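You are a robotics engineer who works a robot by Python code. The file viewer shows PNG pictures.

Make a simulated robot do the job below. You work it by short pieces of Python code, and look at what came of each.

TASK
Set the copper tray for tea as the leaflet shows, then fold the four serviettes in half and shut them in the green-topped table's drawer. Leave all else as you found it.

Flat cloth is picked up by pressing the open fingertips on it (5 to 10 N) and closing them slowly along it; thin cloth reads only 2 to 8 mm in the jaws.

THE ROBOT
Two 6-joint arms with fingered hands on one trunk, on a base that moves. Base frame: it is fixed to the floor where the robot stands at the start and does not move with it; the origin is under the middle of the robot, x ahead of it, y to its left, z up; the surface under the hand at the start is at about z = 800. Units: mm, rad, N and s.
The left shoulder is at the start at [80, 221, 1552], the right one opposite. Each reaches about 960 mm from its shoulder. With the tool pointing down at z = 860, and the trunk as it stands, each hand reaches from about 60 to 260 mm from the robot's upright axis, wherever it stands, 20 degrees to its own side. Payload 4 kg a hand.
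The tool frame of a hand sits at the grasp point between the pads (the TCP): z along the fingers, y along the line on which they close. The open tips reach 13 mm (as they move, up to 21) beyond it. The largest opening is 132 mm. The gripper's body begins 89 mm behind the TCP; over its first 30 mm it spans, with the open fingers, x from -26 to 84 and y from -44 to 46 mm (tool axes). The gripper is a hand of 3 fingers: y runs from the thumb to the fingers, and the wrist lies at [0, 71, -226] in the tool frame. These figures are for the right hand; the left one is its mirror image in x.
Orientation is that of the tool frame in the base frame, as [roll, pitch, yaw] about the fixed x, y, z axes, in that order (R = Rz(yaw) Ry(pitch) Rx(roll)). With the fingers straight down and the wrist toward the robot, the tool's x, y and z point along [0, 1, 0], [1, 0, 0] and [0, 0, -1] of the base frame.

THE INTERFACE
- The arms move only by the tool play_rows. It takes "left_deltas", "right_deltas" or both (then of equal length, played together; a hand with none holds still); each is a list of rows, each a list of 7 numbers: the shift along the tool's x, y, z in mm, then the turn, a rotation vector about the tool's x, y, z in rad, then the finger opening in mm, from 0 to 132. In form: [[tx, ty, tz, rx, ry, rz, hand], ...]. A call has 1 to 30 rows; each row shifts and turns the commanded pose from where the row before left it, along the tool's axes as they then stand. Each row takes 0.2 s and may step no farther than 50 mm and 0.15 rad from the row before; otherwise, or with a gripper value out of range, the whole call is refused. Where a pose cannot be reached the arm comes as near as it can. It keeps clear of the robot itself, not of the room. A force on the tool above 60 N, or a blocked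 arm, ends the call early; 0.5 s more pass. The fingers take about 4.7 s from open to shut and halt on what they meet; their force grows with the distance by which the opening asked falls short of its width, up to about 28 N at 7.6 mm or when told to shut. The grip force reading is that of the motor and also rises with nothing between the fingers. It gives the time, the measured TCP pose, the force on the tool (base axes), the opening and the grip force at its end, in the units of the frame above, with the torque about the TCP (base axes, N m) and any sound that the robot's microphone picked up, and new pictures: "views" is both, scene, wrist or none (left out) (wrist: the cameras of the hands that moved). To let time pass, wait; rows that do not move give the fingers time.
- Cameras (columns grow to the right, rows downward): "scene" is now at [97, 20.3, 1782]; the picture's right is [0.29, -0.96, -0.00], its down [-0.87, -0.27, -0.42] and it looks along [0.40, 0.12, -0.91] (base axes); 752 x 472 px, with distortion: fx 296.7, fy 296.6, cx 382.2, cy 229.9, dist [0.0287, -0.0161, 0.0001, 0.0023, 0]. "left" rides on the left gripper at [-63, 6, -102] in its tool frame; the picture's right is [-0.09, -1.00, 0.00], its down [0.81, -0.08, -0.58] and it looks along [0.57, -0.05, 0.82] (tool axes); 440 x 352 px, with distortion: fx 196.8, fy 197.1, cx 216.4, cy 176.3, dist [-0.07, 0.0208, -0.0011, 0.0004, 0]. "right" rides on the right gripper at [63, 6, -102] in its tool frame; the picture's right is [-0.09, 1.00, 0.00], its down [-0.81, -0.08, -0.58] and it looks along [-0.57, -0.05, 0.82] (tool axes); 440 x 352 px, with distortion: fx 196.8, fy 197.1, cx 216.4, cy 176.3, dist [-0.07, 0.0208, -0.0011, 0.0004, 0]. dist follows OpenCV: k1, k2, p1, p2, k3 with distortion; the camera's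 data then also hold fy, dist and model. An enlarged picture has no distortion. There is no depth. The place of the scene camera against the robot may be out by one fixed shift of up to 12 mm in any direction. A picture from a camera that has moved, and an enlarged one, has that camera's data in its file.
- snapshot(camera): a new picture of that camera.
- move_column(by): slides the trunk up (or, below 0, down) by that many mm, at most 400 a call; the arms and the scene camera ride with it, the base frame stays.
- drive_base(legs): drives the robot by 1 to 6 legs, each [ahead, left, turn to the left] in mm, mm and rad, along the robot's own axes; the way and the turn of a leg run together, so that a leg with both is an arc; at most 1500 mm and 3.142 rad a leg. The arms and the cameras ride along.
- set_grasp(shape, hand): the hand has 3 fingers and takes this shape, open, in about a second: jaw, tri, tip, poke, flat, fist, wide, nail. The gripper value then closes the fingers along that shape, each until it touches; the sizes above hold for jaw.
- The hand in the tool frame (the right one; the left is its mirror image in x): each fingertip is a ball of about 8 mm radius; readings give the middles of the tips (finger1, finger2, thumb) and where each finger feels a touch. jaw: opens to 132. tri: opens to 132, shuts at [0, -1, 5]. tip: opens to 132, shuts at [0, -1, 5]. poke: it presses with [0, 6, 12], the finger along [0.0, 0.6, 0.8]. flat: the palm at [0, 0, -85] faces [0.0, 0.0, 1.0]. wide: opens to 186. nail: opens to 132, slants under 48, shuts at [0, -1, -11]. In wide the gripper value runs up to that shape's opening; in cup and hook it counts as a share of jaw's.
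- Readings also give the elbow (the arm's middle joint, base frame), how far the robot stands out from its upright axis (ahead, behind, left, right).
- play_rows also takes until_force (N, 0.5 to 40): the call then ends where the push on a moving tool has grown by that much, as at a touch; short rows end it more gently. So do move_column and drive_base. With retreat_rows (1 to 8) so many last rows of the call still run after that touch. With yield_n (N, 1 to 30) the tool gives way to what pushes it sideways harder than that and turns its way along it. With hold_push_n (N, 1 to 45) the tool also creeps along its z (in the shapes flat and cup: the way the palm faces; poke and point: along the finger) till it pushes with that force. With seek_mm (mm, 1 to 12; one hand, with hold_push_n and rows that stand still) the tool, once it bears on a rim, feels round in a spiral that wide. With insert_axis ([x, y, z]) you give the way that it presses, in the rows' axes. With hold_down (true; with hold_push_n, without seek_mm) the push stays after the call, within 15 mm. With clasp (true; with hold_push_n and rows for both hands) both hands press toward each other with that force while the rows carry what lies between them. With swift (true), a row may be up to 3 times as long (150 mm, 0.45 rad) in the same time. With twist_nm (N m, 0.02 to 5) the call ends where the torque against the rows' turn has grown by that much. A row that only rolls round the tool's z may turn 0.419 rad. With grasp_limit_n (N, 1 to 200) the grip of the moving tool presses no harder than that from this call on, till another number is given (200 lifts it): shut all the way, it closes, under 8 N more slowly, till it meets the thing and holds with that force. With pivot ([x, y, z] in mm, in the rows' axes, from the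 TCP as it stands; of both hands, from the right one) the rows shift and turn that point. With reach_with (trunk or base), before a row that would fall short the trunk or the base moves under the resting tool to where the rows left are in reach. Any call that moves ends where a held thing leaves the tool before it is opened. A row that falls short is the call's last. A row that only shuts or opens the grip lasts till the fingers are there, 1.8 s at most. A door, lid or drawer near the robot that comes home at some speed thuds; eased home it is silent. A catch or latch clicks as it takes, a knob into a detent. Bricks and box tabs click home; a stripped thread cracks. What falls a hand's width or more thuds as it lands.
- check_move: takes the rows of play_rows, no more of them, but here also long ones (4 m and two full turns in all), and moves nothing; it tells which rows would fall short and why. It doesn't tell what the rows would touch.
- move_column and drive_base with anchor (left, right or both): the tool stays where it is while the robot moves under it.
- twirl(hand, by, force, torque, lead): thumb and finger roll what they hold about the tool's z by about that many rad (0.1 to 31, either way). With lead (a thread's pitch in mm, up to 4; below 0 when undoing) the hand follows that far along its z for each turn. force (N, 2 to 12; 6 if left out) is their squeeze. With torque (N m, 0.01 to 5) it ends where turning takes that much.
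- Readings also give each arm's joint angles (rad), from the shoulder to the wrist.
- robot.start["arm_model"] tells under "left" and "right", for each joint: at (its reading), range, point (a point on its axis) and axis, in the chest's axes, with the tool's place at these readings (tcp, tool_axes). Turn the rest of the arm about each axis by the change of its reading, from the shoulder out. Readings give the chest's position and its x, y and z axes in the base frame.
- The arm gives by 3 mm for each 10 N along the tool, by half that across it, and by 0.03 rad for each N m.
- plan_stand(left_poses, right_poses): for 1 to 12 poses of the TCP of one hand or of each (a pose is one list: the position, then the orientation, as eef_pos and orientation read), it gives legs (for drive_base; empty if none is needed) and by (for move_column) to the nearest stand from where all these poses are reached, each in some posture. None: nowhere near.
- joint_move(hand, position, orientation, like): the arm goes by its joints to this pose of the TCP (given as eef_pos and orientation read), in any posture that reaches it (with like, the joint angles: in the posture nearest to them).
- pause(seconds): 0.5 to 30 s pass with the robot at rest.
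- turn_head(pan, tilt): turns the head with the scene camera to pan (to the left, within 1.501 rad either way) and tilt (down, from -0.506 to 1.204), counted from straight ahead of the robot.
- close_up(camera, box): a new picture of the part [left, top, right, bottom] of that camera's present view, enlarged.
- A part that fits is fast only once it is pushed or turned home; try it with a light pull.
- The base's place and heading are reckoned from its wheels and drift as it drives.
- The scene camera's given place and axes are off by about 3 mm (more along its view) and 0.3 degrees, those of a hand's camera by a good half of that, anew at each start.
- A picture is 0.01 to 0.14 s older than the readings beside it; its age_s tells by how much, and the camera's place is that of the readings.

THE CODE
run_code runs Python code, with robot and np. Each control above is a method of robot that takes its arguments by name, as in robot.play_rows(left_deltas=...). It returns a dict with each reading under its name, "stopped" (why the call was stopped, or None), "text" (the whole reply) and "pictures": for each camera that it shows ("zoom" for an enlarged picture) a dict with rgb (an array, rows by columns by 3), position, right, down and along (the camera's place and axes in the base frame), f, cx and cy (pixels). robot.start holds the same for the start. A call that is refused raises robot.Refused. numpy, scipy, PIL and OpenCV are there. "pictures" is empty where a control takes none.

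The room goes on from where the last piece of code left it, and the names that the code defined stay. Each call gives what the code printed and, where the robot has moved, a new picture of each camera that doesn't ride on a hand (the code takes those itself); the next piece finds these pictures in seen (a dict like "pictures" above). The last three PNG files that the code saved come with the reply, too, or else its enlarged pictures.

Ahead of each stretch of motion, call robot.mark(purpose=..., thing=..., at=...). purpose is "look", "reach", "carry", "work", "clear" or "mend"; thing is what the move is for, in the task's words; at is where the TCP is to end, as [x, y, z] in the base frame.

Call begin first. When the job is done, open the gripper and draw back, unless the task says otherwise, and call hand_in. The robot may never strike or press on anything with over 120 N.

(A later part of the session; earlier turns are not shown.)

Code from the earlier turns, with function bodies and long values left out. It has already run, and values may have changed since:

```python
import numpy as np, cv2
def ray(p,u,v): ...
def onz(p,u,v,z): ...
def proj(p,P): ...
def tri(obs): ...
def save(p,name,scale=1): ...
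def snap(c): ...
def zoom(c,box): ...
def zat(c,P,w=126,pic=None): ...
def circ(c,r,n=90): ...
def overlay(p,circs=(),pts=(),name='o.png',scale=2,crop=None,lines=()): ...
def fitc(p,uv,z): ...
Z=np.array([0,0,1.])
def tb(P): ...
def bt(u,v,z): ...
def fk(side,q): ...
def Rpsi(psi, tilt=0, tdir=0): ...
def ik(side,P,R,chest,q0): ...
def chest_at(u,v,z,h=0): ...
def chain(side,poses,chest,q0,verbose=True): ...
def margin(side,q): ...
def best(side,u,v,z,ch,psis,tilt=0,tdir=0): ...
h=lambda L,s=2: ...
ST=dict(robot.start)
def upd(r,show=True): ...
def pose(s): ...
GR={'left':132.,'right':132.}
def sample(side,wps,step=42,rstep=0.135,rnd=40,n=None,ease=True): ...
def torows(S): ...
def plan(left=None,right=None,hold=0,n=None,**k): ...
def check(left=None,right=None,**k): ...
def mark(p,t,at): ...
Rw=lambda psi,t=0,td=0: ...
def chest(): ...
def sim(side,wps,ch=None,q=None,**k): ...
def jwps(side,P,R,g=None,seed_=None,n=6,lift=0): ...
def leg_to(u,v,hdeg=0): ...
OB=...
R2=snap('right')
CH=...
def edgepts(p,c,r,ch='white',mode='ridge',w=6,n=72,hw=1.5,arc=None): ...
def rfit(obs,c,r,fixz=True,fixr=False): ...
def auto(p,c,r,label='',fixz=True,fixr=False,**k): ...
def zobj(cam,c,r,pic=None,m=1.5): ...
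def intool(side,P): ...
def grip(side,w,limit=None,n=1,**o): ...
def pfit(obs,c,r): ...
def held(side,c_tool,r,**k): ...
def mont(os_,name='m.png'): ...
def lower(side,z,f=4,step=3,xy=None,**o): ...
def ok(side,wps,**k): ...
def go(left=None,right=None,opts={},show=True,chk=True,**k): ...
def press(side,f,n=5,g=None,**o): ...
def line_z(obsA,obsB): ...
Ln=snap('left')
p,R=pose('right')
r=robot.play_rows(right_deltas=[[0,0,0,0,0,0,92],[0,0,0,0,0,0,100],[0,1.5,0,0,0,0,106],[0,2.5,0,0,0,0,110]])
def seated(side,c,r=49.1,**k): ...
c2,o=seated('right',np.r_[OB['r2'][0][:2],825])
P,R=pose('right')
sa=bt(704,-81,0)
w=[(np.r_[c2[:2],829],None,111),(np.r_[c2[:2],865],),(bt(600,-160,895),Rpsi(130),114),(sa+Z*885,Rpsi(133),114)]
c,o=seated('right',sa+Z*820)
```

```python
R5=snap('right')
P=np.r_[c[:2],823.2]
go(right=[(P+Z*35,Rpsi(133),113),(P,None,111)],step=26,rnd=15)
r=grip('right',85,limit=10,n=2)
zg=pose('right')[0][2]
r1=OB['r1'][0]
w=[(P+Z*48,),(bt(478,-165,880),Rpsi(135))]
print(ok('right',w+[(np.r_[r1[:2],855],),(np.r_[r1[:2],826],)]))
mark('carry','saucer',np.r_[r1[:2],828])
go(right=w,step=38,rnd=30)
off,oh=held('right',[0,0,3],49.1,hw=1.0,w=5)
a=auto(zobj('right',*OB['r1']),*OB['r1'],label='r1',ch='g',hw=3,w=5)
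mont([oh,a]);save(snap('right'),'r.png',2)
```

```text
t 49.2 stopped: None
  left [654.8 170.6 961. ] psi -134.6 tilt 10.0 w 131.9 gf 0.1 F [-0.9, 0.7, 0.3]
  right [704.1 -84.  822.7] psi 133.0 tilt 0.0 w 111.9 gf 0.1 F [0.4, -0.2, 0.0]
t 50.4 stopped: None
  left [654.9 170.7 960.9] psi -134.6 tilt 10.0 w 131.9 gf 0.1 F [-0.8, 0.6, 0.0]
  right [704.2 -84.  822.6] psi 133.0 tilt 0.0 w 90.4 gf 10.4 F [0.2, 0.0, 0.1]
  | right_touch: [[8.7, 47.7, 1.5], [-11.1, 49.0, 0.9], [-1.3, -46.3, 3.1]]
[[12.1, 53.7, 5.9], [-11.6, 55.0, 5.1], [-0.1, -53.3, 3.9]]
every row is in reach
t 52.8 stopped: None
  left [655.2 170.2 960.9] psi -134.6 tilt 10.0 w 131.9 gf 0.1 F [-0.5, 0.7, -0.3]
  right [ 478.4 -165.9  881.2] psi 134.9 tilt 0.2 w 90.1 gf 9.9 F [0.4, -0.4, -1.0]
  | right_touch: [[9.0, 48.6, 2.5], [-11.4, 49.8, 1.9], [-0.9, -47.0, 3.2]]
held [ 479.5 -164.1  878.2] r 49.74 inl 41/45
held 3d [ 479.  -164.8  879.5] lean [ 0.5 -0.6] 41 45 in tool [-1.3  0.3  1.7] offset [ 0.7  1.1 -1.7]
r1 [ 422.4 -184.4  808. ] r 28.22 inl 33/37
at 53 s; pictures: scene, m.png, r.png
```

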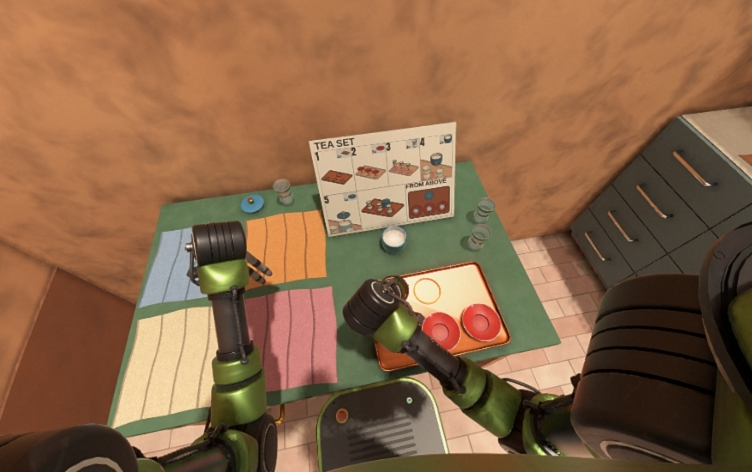

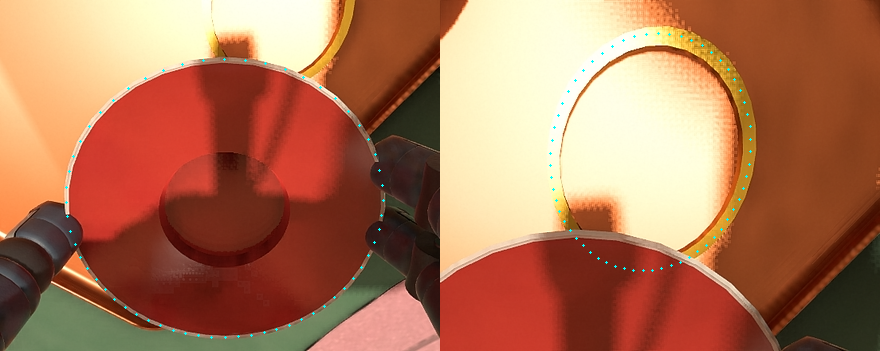

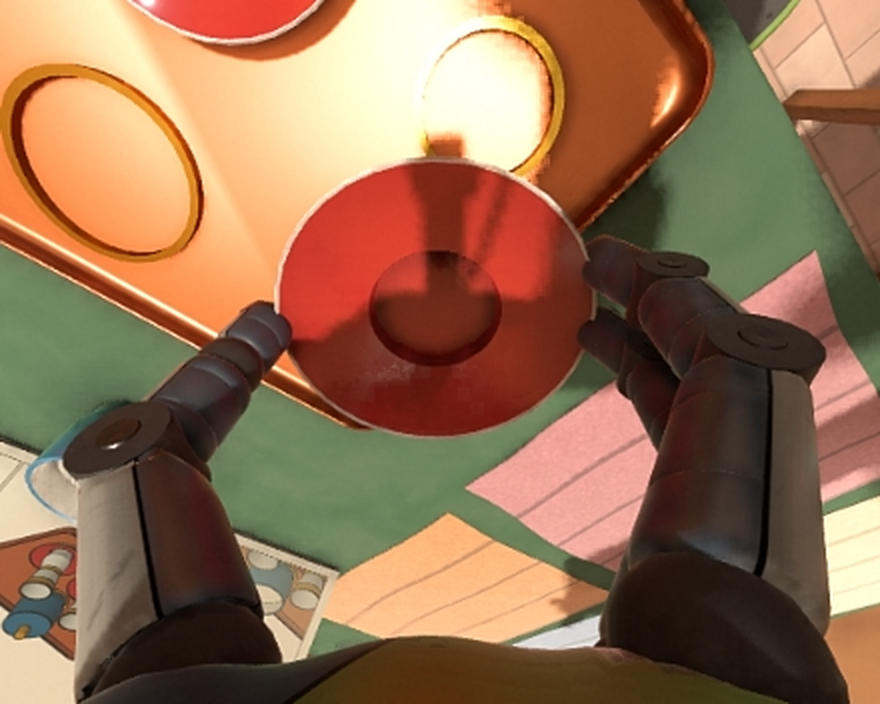

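```python
CH['dark']=lambda im:-im[...,1]
a2=auto(a[2][0],a[0],25.6,label='inner',ch='dark',hw=1.2,w=2.5,arc=[(100,330)]);mont([a2])
cc=(a[0]+a2[0])/2 if np.linalg.norm(a[0]-a2[0])<1.6 else a[0]+bt(0,.5,0)
OB['r1']=(cc,27.7);T=np.r_[(cc-off)[:2],0];print(tb(T))
go(right=[(T+Z*858,Rpsi(135)),(T+Z*837,)],step=32,rnd=18)
r=lower('right',828,xy=T,f=3)
print(ST['right_touch'],ST['right_wrist_torque'])
off,oh=held('right',[-1,0,2],49.1,hw=1.0,w=5)
```

```text
inner [ 422.5 -184.4  808. ] r 25.33 inl 39/39
[ 421.8 -185.5    0. ]
t 54.2 stopped: None
  left [654.9 170.1 961.1] psi -134.6 tilt 10.0 w 131.9 gf 0.1 F [-0.5, 0.6, -0.3]
  right [ 421.7 -185.2  836.7] psi 135.3 tilt 0.2 w 90.1 gf 10.4 F [-0.1, -0.7, -0.5]
  | right_touch: [[8.0, 48.0, 1.5], [-11.3, 49.3, 2.3], [-0.4, -46.9, 3.3]]
t 55.2 stopped: None
  left [654.9 170.  961. ] psi -134.6 tilt 10.0 w 131.9 gf 0.1 F [-0.8, 0.9, -0.3]
  right [ 421.6 -185.7  828.2] psi 135.3 tilt 0.2 w 90.1 gf 10.1 F [0.3, -0.2, -0.4]
  | right_touch: [[9.1, 47.8, 2.0], [-11.2, 49.1, 2.6], [-1.2, -47.3, 3.4]]
[[9.1, 47.8, 2.0], [-11.2, 49.1, 2.6], [-1.2, -47.3, 3.4]] [0.03, 0.06, 0.01]
held [ 422.1 -184.3  826.2] r 49.25 inl 65/66
held 3d [ 422.1 -184.5  826.4] lean [ 0.2 -0.4] 65 66 in tool [-1.2  0.4  1.8] offset [ 0.5  1.2 -1.8]
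at 55 s; pictures: scene, m.png
```

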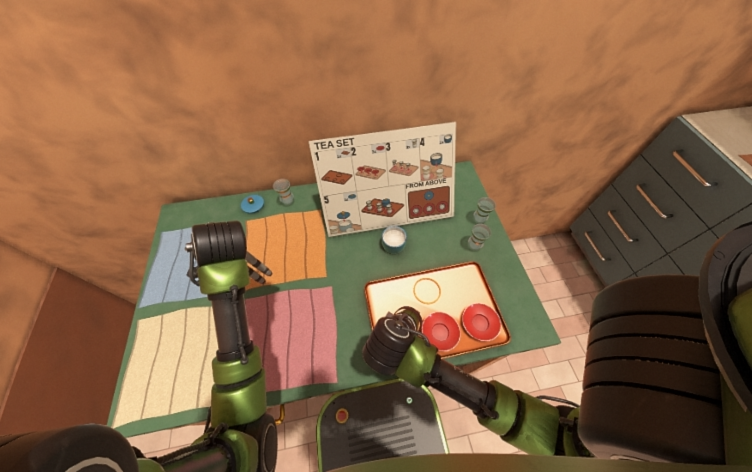

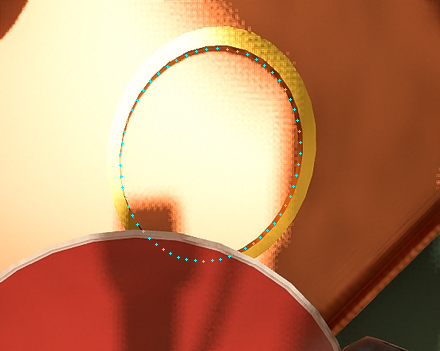

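```python
P,R=pose('right');mark('clear','saucer',P+Z*40)
r=robot.play_rows(right_deltas=[[0,0,0,0,0,0,96],[0,0,0,0,0,0,103],[0,0,-2,0,0,0,106]]);GR['right']=106;upd(r)
c2,o=seated('right',np.r_[OB['r1'][0][:2],825]);OB['s1']=(c2,49.1)
assert abs(c2[2]-825)<1.2
P,R=pose('right');g1=bt(661,-485,0)
w=[(P+Z*35,None,108),(bt(540,-330,915),Rpsi(122),95),(g1+Z*925,Rpsi(110),82)]
mark('reach','glass',g1+Z*863)
go(right=w,rnd=25)
R6=snap('right');overlay(R6,[(g1+Z*884,27.5),(g1+Z*801,19)],name='r.png',scale=3)
```

```text
t 57.0 stopped: None
  left [654.9 170.1 961.1] psi -134.6 tilt 10.0 w 131.9 gf 0.0 F [-0.5, 0.7, -0.1]
  right [ 422.2 -185.3  829.9] psi 135.3 tilt 0.2 w 105.4 gf 0.0 F [-0.1, -0.5, 0.0]
 [ 422.4 -184.2  825. ] r 49.27 inl 72/72
3d [ 422.1 -184.3  825.1] lean [-0.5 -0.1] 71 72
t 60.6 stopped: None
  left [654.8 169.8 961.2] psi -134.6 tilt 10.0 w 131.9 gf 0.1 F [-0.5, 0.6, -0.4]
  right [ 659.5 -485.4  926.2] psi 109.8 tilt 0.3 w 82.6 gf 0.0 F [0.0, -0.5, -0.1]
at 61 s; pictures: scene, r.png
```

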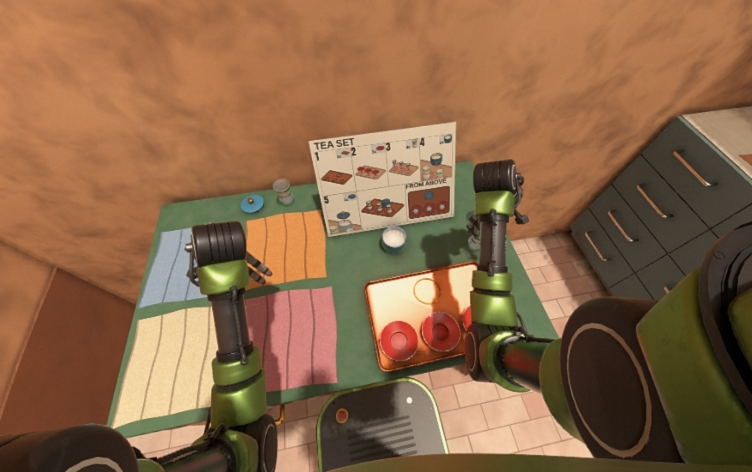

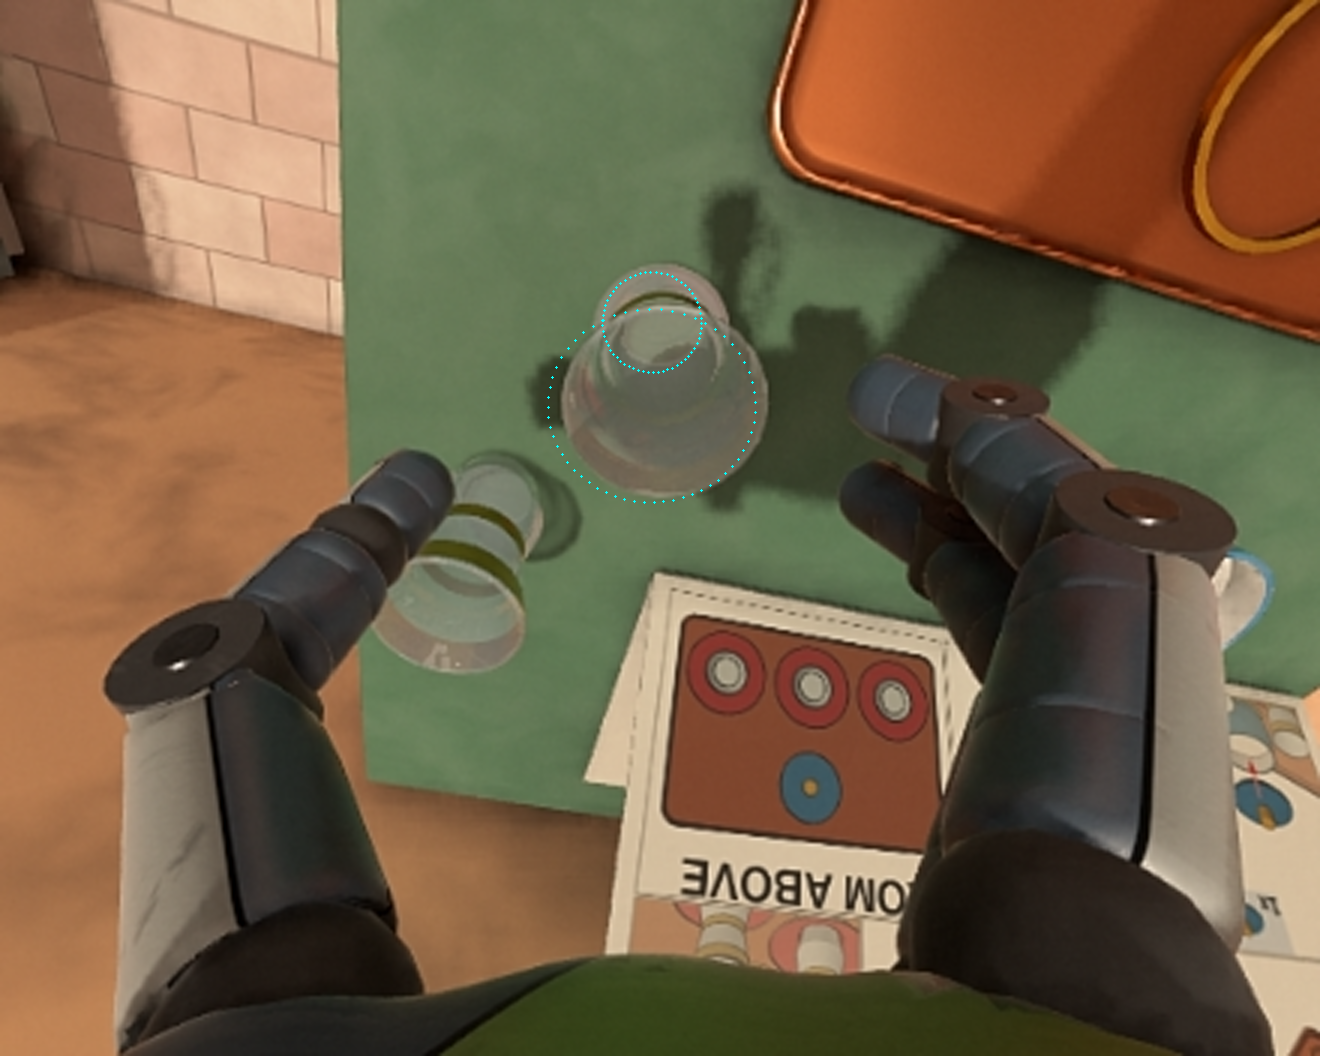

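```python
CH['grey']=lambda im:im[...,0]+im[...,2]-2*im[...,1]+0.3*im.mean(2)
c0=bt(660,-481.5,883)
zg1=zobj('right',c0,27.3,m=1.6)
oa=auto(zg1,c0,27.3,label='g1 now',ch='grey',mode='fall',hw=1.0,w=3,arc=[(-110,130)])
ob=auto(R2,c0,27.3,label='g1 R2',ch='grey',mode='fall',hw=1.0,w=4,arc=[(170,380)])
c,rr,ni,n=rfit([oa[2],ob[2]],c0,27.3,False);print(tb(c),rr,ni,n);G1=c;RG=rr
c0=bt(752,-535,c[2]);zg2=zobj('right',c0-Z*30,27.3,m=2.2)
oc=auto(zg2,c0,rr,label='g2 now',ch='grey',mode='fall',hw=1.0,w=4,arc=[(-70,100)])
G2=oc[0]
i1=overlay(zg1,[(G1,RG),(np.r_[G1[:2],816],23)],name=None,scale=2)
i2=overlay(zg2,[(G2,RG),(np.r_[G2[:2],870],24.7),(np.r_[G2[:2],845],20),(np.r_[G2[:2],816],23),(np.r_[G2[:2],801],19)],name=None,scale=2)
save(np.hstack([i1,i2]),'m.png')
overlay(R2,[(G1,RG),(np.r_[G1[:2],870],24.7),(np.r_[G1[:2],845],20),(np.r_[G1[:2],816],23),(np.r_[G1[:2],801],19)],name='r.png',scale=7,crop=[30,35,160,135])
```

```text
g1 now [ 659.4 -481.5  883. ] r 27.45 inl 48/48
g1 R2 [ 660.3 -484.   883. ] r 27.44 inl 42/42
[ 657.9 -482.   887.5] 26.50926104420749 85 90
g2 now [ 748.1 -533.4  887.5] r 26.66 inl 31/31
at 61 s; pictures: m.png, r.png
```

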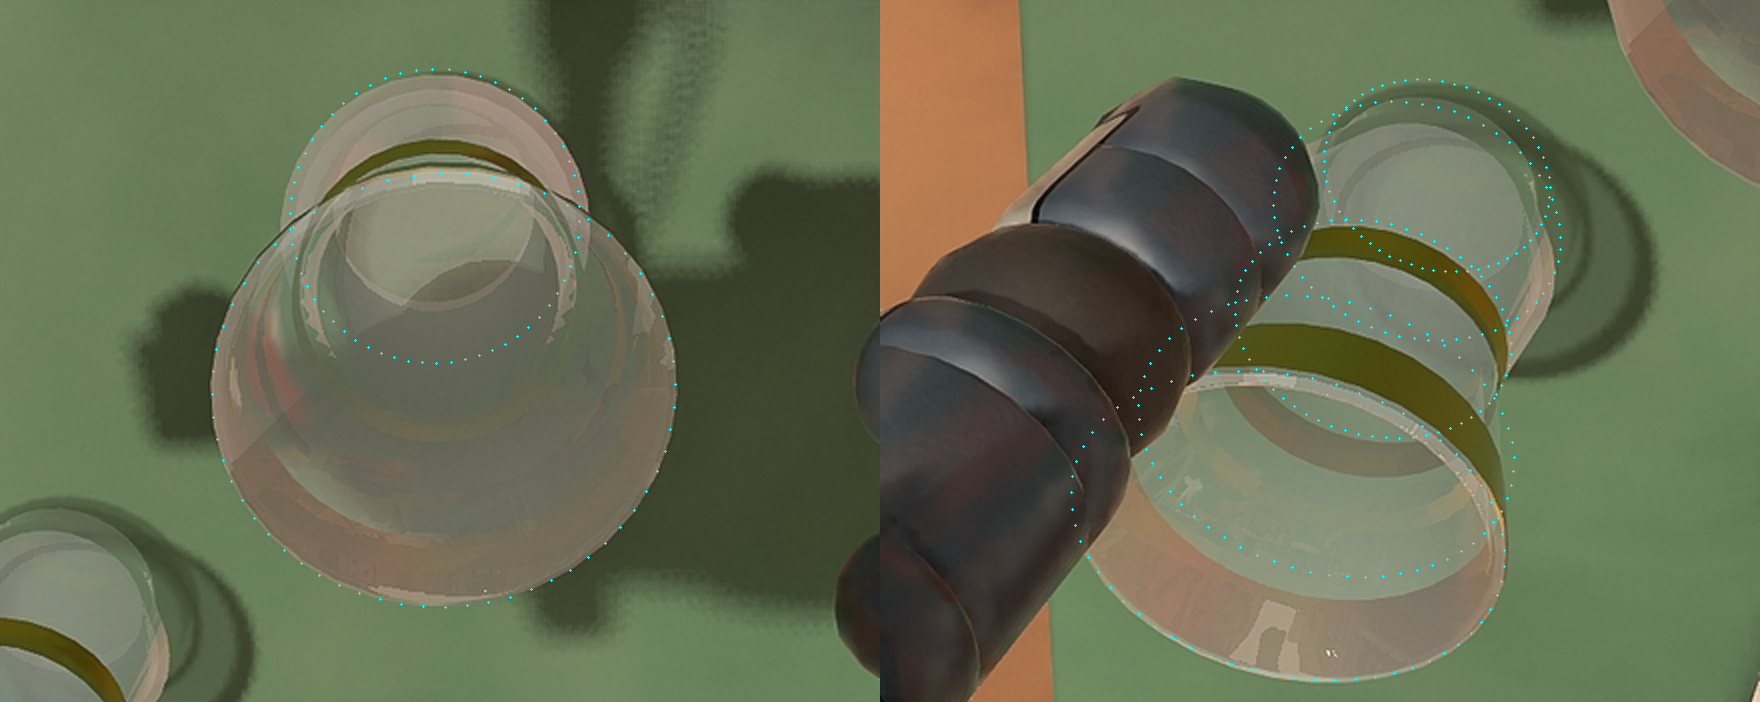

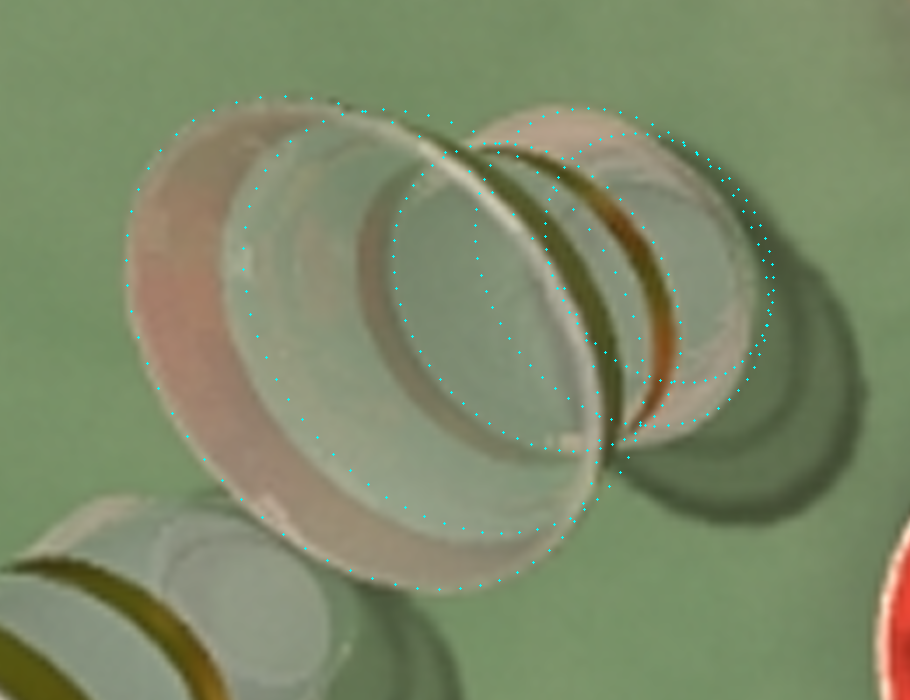

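```python
G1=bt(658.9,-481.8,885);G2=bt(750,-534,885)
R=Rpsi(110);P=np.r_[G1[:2],863]-R[:,1]*1.0
go(right=[(P+Z*40,R,76),(P,None,66)],step=26,rnd=10)
r=grip('right',30,limit=8,n=2)
save(snap('right'),'r.png',2)
```

```text
t 62.0 stopped: None
  left [654.8 169.8 961.2] psi -134.6 tilt 10.0 w 131.9 gf 0.0 F [-0.5, 0.8, 0.0]
  right [ 659.4 -482.6  863.2] psi 110.2 tilt 0.3 w 65.6 gf 0.0 F [0.2, -0.7, 0.7]
t 63.9 stopped: None
  left [654.9 169.8 961.2] psi -134.6 tilt 10.0 w 131.9 gf 0.1 F [-0.5, 0.5, -0.2]
  right [ 659.4 -482.6  863. ] psi 110.2 tilt 0.3 w 35.0 gf 6.6 F [0.5, -0.6, 0.6]
  | right_touch: [[10.5, 18.7, 3.6], [-8.9, 19.6, 3.8], [-0.2, -18.9, 2.9]]
[[11.9, 24.9, 4.8], [-12.6, 26.1, 4.9], [-0.4, -26.5, 3.9]]
at 64 s; pictures: scene, r.png
```

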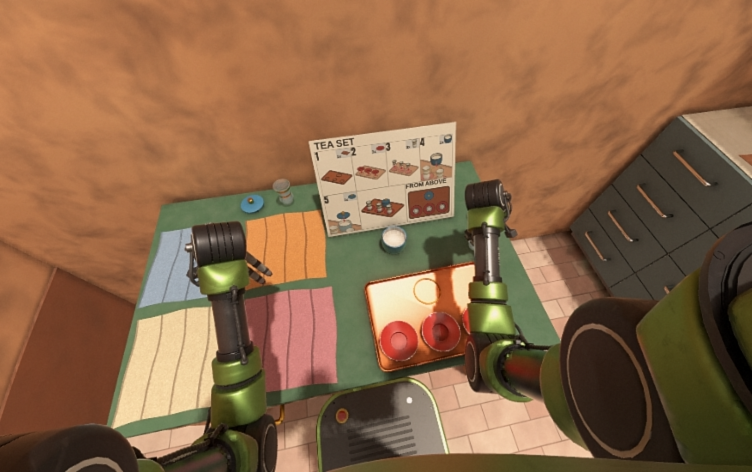

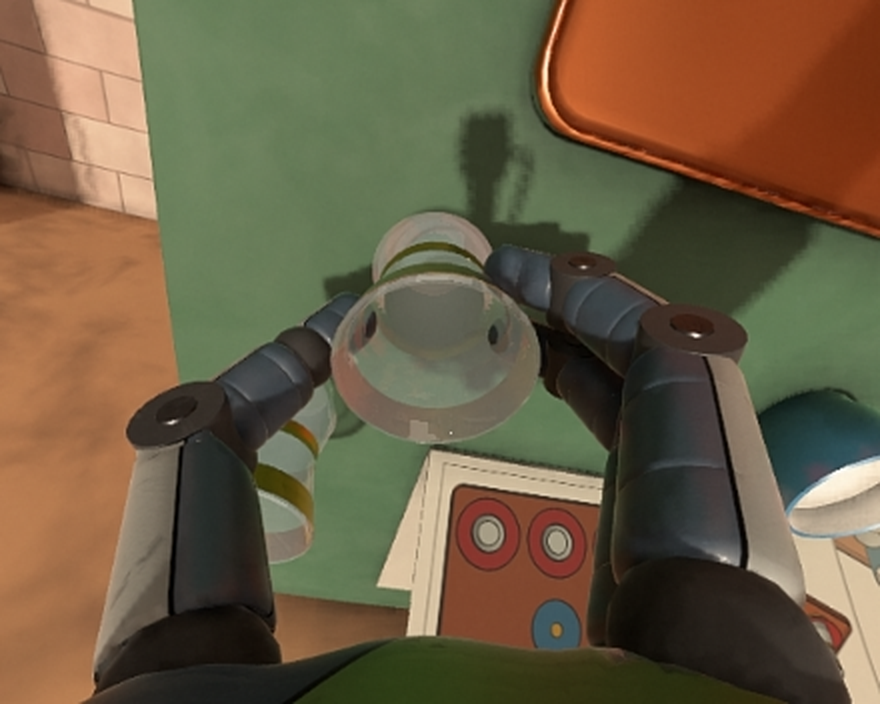

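```python
def glasspose(side,ctool=None,axis=None):
    p,R=pose(side);c=p+R@np.array([0,1,-22.]) if ctool is None else p+R@ctool
    zp=zobj(side,c-Z*25,27,m=1.7)
    o=auto(zp,c,27,label='rim',ch='grey',mode='fall',hw=0.8,w=3,arc=axis)
    return zp,o
Pg,Rg=pose('right');zA=zoom('right',[160,95,280,235])
s3=OB['s3'][0]
w=[(Pg+Z*45,),(bt(468,-400,908),Rpsi(105))]
print(ok('right',w+[(np.r_[s3[:2],895],),(np.r_[s3[:2],866],)]))
mark('carry','glass',np.r_[s3[:2],871])
go(right=w,step=34,rnd=25)
zB=zoom('right',[160,95,280,235]);print(ST['right_touch'])
save(np.hstack([zA['rgb'],zB['rgb']]),'m.png',2)
overlay(snap('right'),[OB['s3'],OB['s2'],(s3-Z*12,22)],name='r.png',scale=3)
```

```text
every row is in reach
t 66.2 stopped: None
  left [654.8 170.  961.2] psi -134.6 tilt 10.0 w 131.9 gf 0.0 F [-0.7, 0.8, 0.2]
  right [ 467.8 -399.3  907.4] psi 104.9 tilt 0.2 w 34.7 gf 8.1 F [0.3, -0.3, -0.6]
  | right_touch: [[9.6, 19.4, 3.6], [-9.4, 20.9, 4.0], [-0.6, -19.2, 2.6]]
[[9.6, 19.4, 3.6], [-9.4, 20.9, 4.0], [-0.6, -19.2, 2.6]]
at 66 s; pictures: scene, m.png, r.png
```

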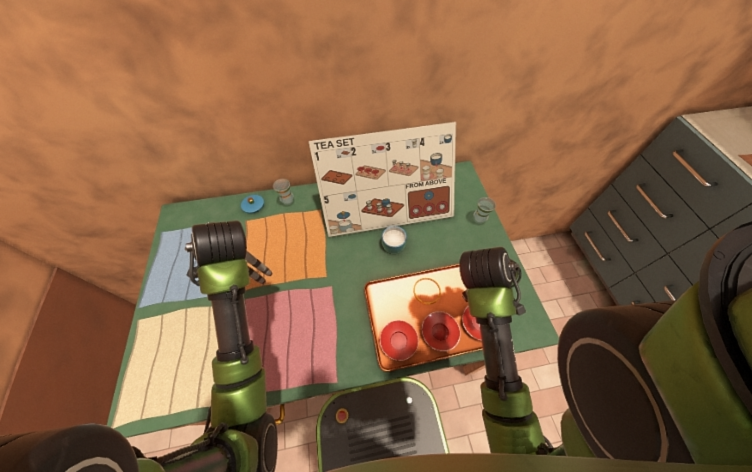

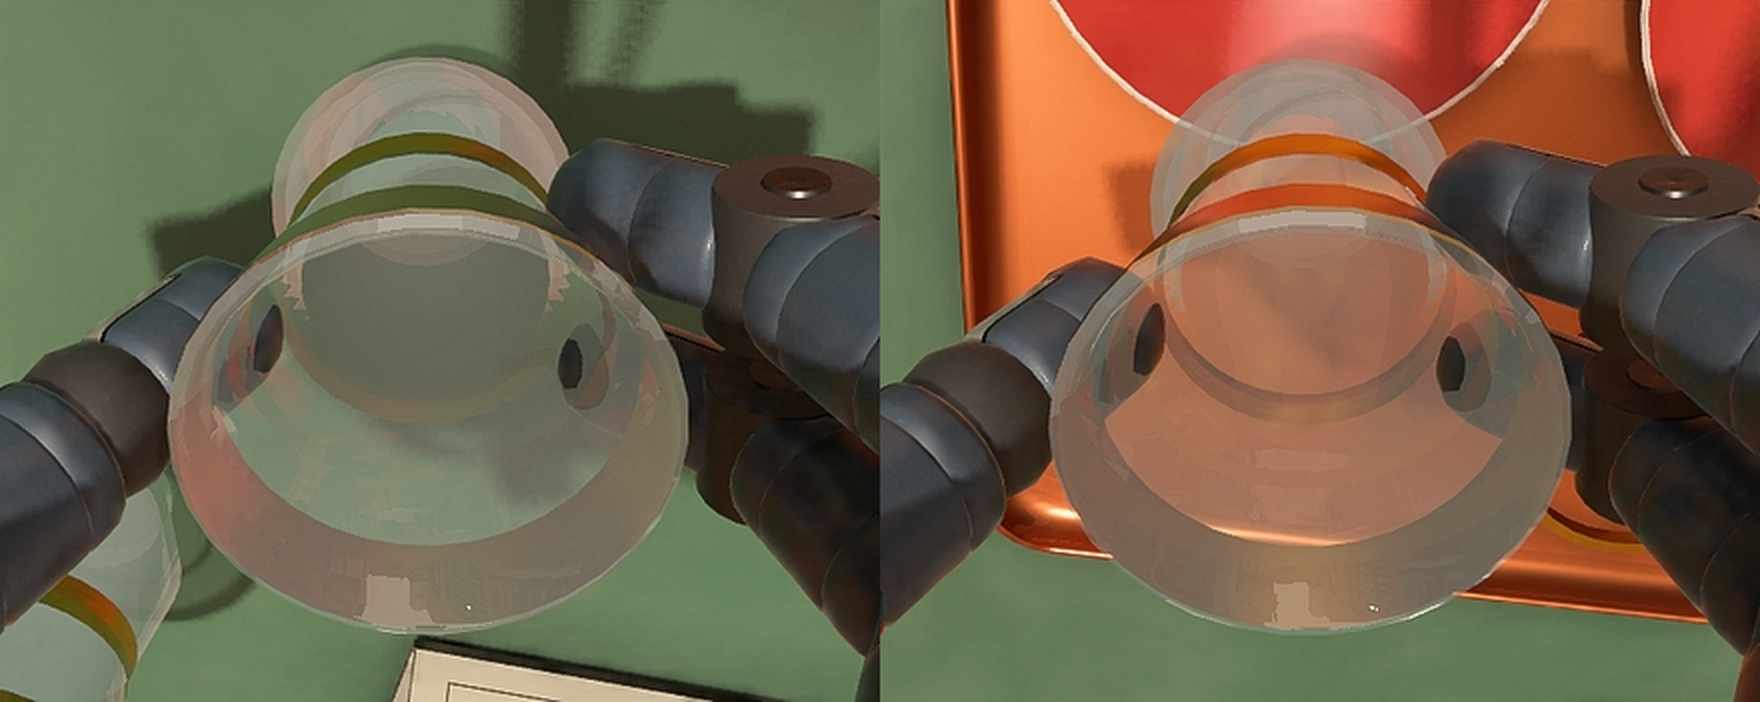

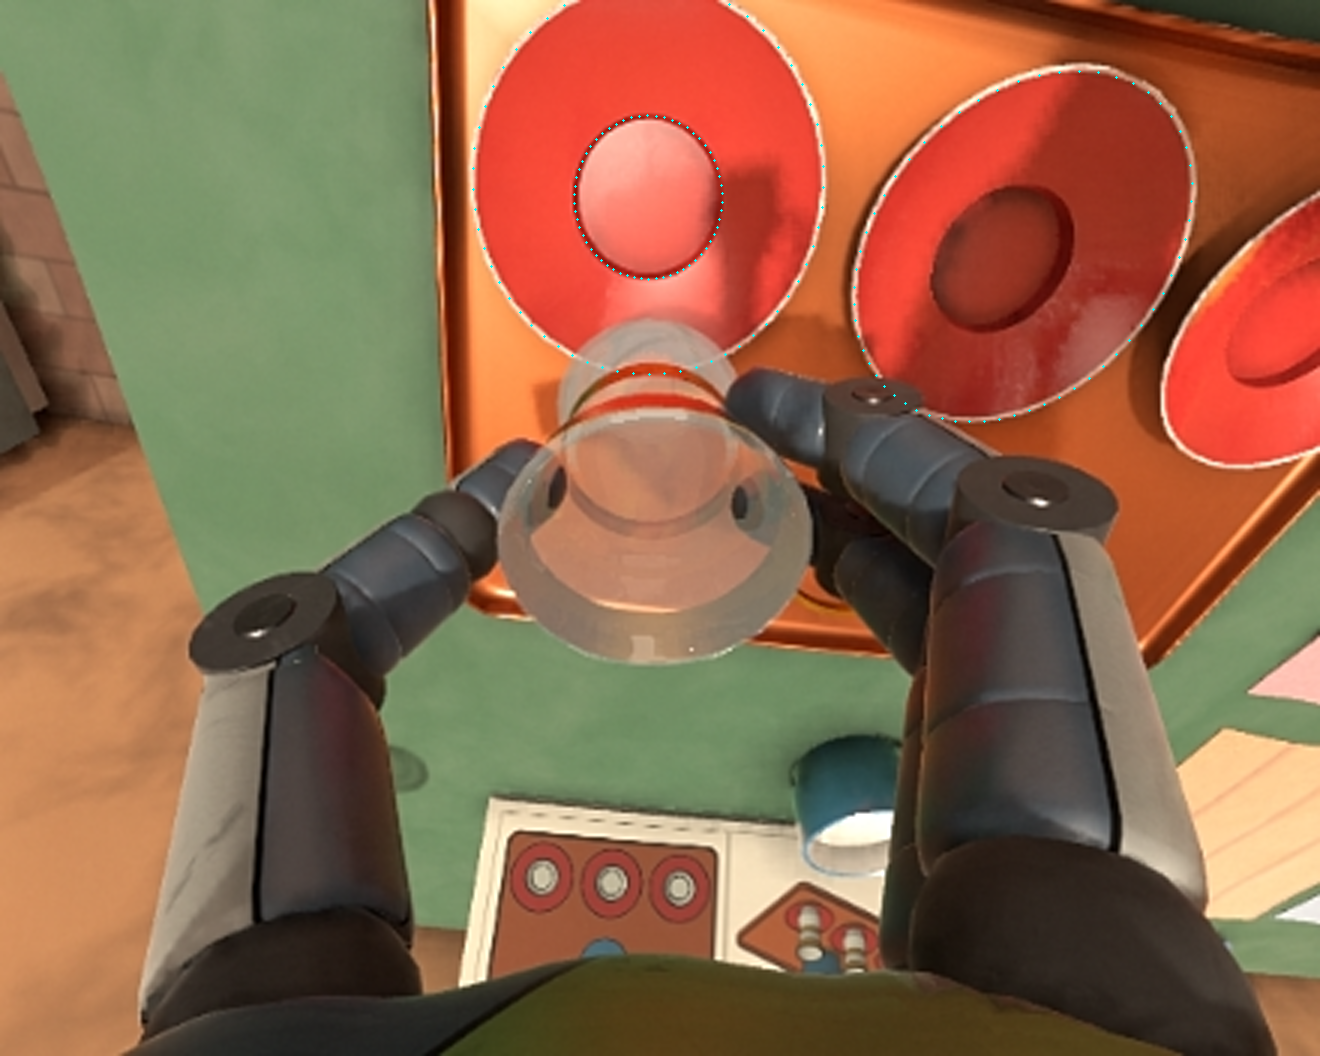

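```python
c3,o=seated('right',OB['s3'][0])
gt=Rg.T@(G1-Pg);print(gt)
R=Rpsi(105);T=np.r_[(c3-R@np.array([gt[0],gt[1],0]))[:2],0]
go(right=[(T+Z*898,R),(T+Z*881,)],step=28,rnd=12)
r=lower('right',869,xy=T,f=3,step=2)
print(ST['right_touch'],ST['right_wrist_torque'])
zC=zoom('right',[160,95,280,235]);save(np.hstack([zB['rgb'],zC['rgb']]),'m.png',2)
```

```text
[ 424.9 -407.9  825. ] r 49.14 inl 50/50
3d [ 424.4 -408.   825. ] lean [-2.  -0.1] 50 50
[  0.3   1.  -22. ]
t 67.6 stopped: None
  left [654.8 170.  961.1] psi -134.6 tilt 10.0 w 131.9 gf 0.0 F [-0.6, 0.9, -0.4]
  right [ 425.2 -408.5  880.9] psi 104.9 tilt 0.1 w 34.7 gf 8.0 F [0.1, -0.1, -0.3]
  | right_touch: [[10.1, 18.9, 3.3], [-9.2, 19.8, 4.4], [-1.1, -18.5, 3.4]]
t 69.7 stopped: stopped in row 6 (right hand): the force on the tool changed by as much as was asked; the commanded pose now lies on the row's line, as far along as the tool got
  left [654.7 170.  961.1] psi -134.6 tilt 10.0 w 131.9 gf 0.1 F [-0.6, 0.8, -0.1]
  right [ 425.3 -408.6  871.4] psi 104.9 tilt 0.1 w 35.0 gf 8.1 F [0.1, -0.2, 0.0]
  | right_touch: [[9.5, 19.4, 3.2], [-8.4, 19.3, 3.0], [-0.5, -18.8, 2.5]]
[[9.5, 19.4, 3.2], [-8.4, 19.3, 3.0], [-0.5, -18.8, 2.5]] [0.05, 0.0, 0.02]
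at 70 s; pictures: scene, m.png
```

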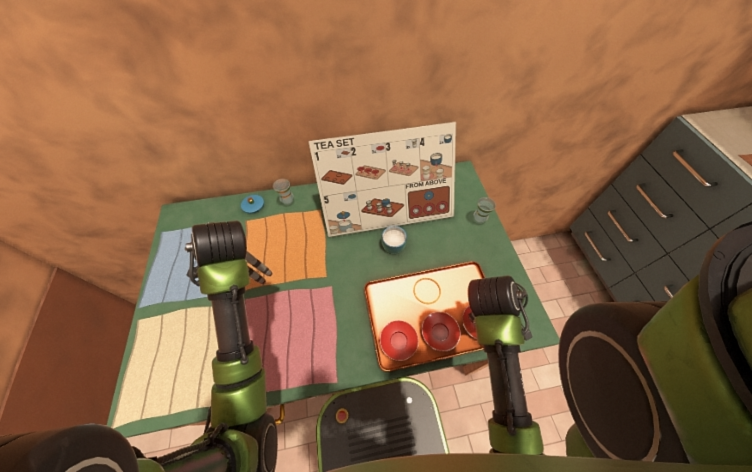

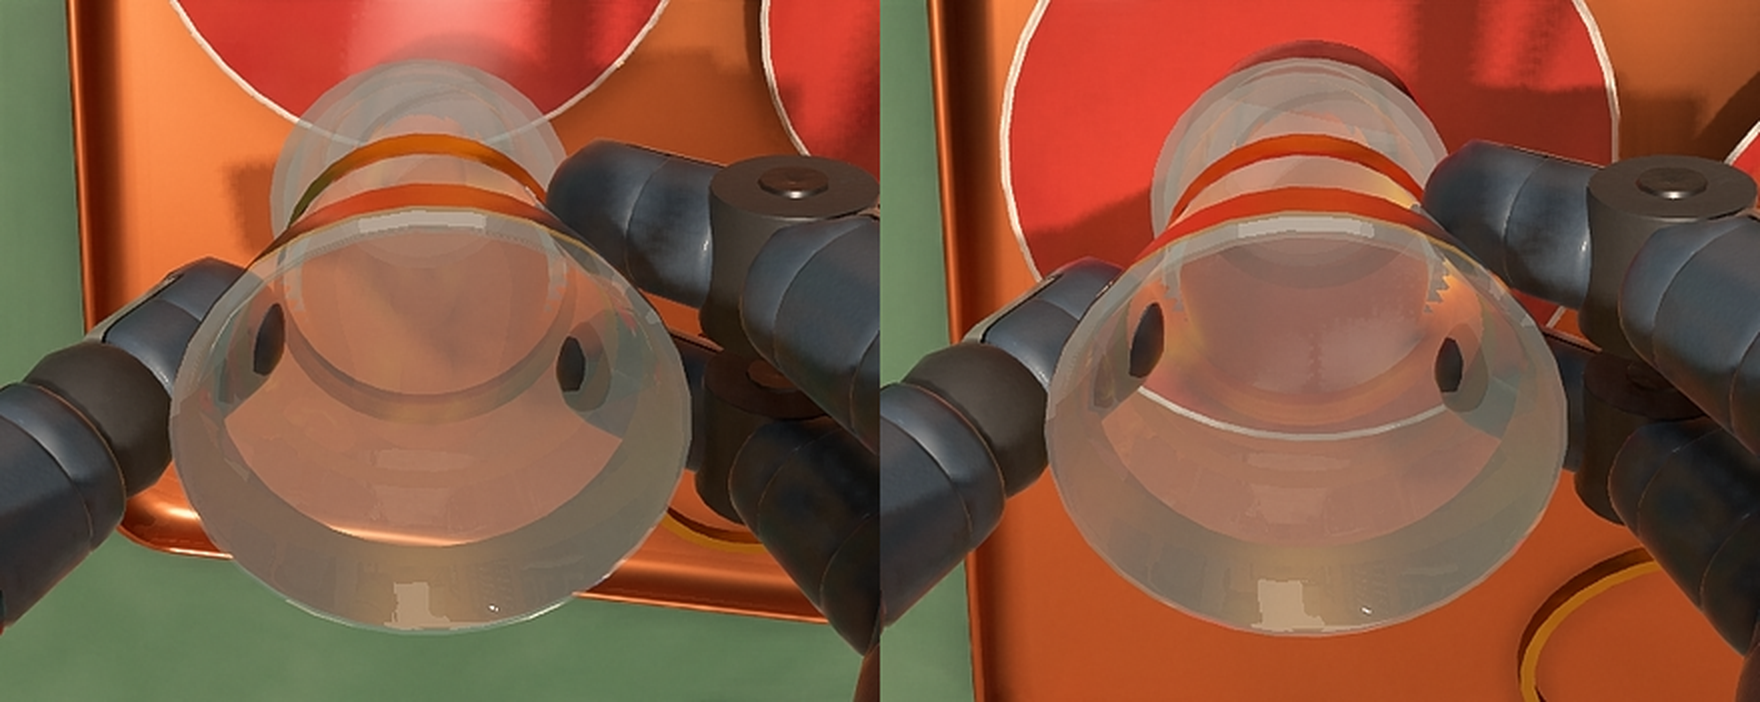

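```python
P,R=pose('right');mark('clear','glass',P+Z*48)
r=grip('right',72,n=1)
w=[(P+Z*46,None,76),(bt(520,-440,925),Rpsi(108),78),(np.r_[G2[:2],922],Rpsi(115),78)]
print(ok('right',w))
mark('reach','glass',np.r_[G2[:2],863])
go(right=w,rnd=14)
zg=zobj('right',G2,27,m=1.6)
oa=auto(zg,G2,27,label='g2',ch='grey',mode='fall',hw=1.0,w=4,arc=[(-110,130)])
c,rr,ni,n=rfit([oa[2],oc[2]],G2,27,False);print(tb(c),rr,ni,n)
mont([oa]);save(zobj('scene',OB['s3'][0]+Z*30,80),'z.png',1.5)
```

```text
t 71.0 stopped: None
  left [654.7 170.  961.2] psi -134.6 tilt 10.0 w 131.9 gf 0.0 F [-0.5, 1.0, -0.2]
  right [ 425.  -408.3  871.1] psi 105.0 tilt 0.1 w 71.1 gf 0.0 F [0.4, -0.2, 0.1]
[[12.3, 42.7, 5.5], [-12.0, 42.9, 5.8], [-0.2, -44.3, 3.5]]
every row is in reach
t 73.8 stopped: None
  left [654.6 169.7 961.3] psi -134.6 tilt 10.0 w 131.9 gf 0.1 F [-1.0, 0.2, -0.1]
  right [ 750.1 -535.1  920.1] psi 114.9 tilt 0.3 w 77.2 gf 0.0 F [0.2, -0.4, -0.3]
g2 [ 750.8 -534.3  885. ] r 27.11 inl 48/48
[ 750.9 -534.2  884.7] 27.181999854572872 78 79
at 74 s; pictures: scene, m.png, z.png
```

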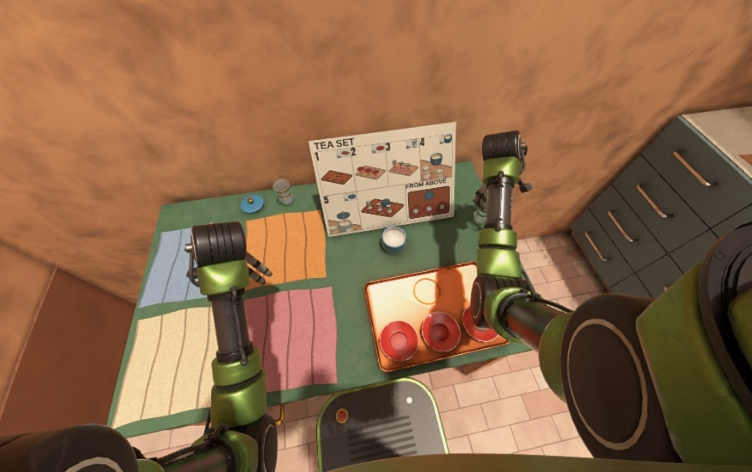

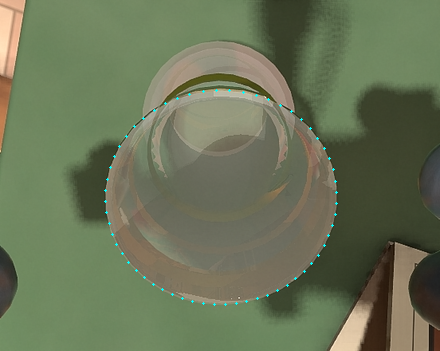

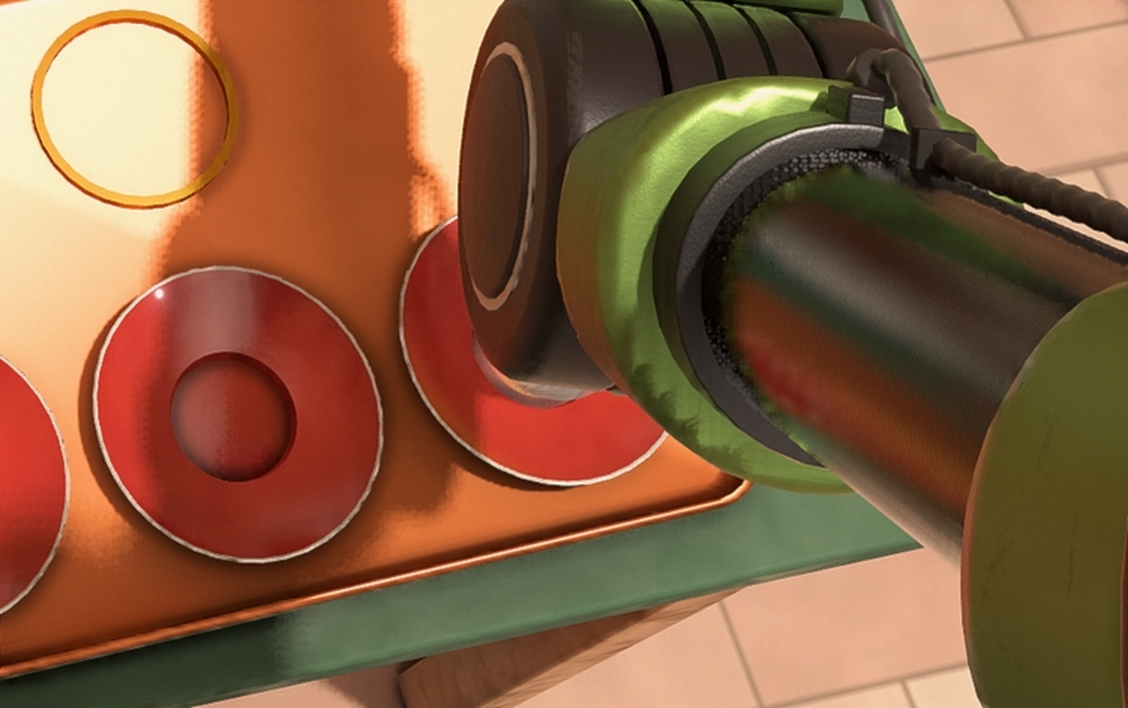

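```python
G2=oa[0];R=Rpsi(115);P=np.r_[G2[:2],863]-R[:,1]*1.0
go(right=[(P+Z*38,R,76),(P,None,66)],step=26,rnd=10)
r=grip('right',30,limit=8,n=3)
Pg,Rg=pose('right');zA=zoom('right',[160,95,280,235]);gt=Rg.T@(G2-Pg);print(gt)
s2=OB['s2'][0]
w=[(Pg+Z*45,),(bt(600,-380,910),),(bt(463,-280,906),Rpsi(118))]
print(ok('right',w+[(np.r_[s2[:2],895],),(np.r_[s2[:2],866],)]))
mark('carry','glass',np.r_[s2[:2],871])
go(right=w,step=36,rnd=25)
zB=zoom('right',[160,95,280,235]);print(ST['right_touch'])
save(np.hstack([zA['rgb'],zB['rgb']]),'m.png',1.5)
c3,o=seated('right',s2)
overlay(snap('right'),[OB['s3'],OB['s2'],(s2-Z*12,22),(np.r_[OB['s3'][0][:2],893.5],27)],name='r.png',scale=2)
```

```text
t 75.1 stopped: None
  left [654.8 169.6 961.2] psi -134.6 tilt 10.0 w 131.9 gf 0.0 F [-0.8, 0.0, -0.1]
  right [ 751.1 -535.4  862.8] psi 114.9 tilt 0.2 w 65.6 gf 0.0 F [-0.3, -0.5, 0.4]
t 76.7 stopped: None
  left [654.9 169.6 961.2] psi -134.6 tilt 10.0 w 131.9 gf 0.0 F [-0.8, 0.1, -0.3]
  right [ 751.2 -535.3  862.4] psi 114.9 tilt 0.2 w 36.0 gf 6.6 F [-0.1, -0.3, 0.2]
  | right_touch: [[8.0, 20.0, 3.1], [-10.7, 21.5, 4.3], [-1.0, -18.8, 1.6]]
[[12.2, 25.4, 5.0], [-12.7, 26.9, 5.7], [-0.3, -26.7, 4.3]]
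[  0.    1.1 -22.6]
every row is in reach
t 79.9 stopped: None
  left [655.  170.  961.1] psi -134.6 tilt 10.0 w 131.9 gf 0.0 F [-0.8, 0.3, -0.3]
  right [ 461.8 -280.6  905.5] psi 118.4 tilt 0.4 w 36.4 gf 8.4 F [0.2, -0.4, -0.3]
  | right_touch: [[7.4, 18.9, 2.3], [-10.9, 22.3, 3.5], [-1.7, -18.6, 1.9]]
[[7.4, 18.9, 2.3], [-10.9, 22.3, 3.5], [-1.7, -18.6, 1.9]]
 [ 422.2 -295.7  824.9] r 49.19 inl 45/45
3d [ 422.  -295.7  825.2] lean [-0.8  0.2] 45 45
at 80 s; pictures: scene, m.png, r.png
```

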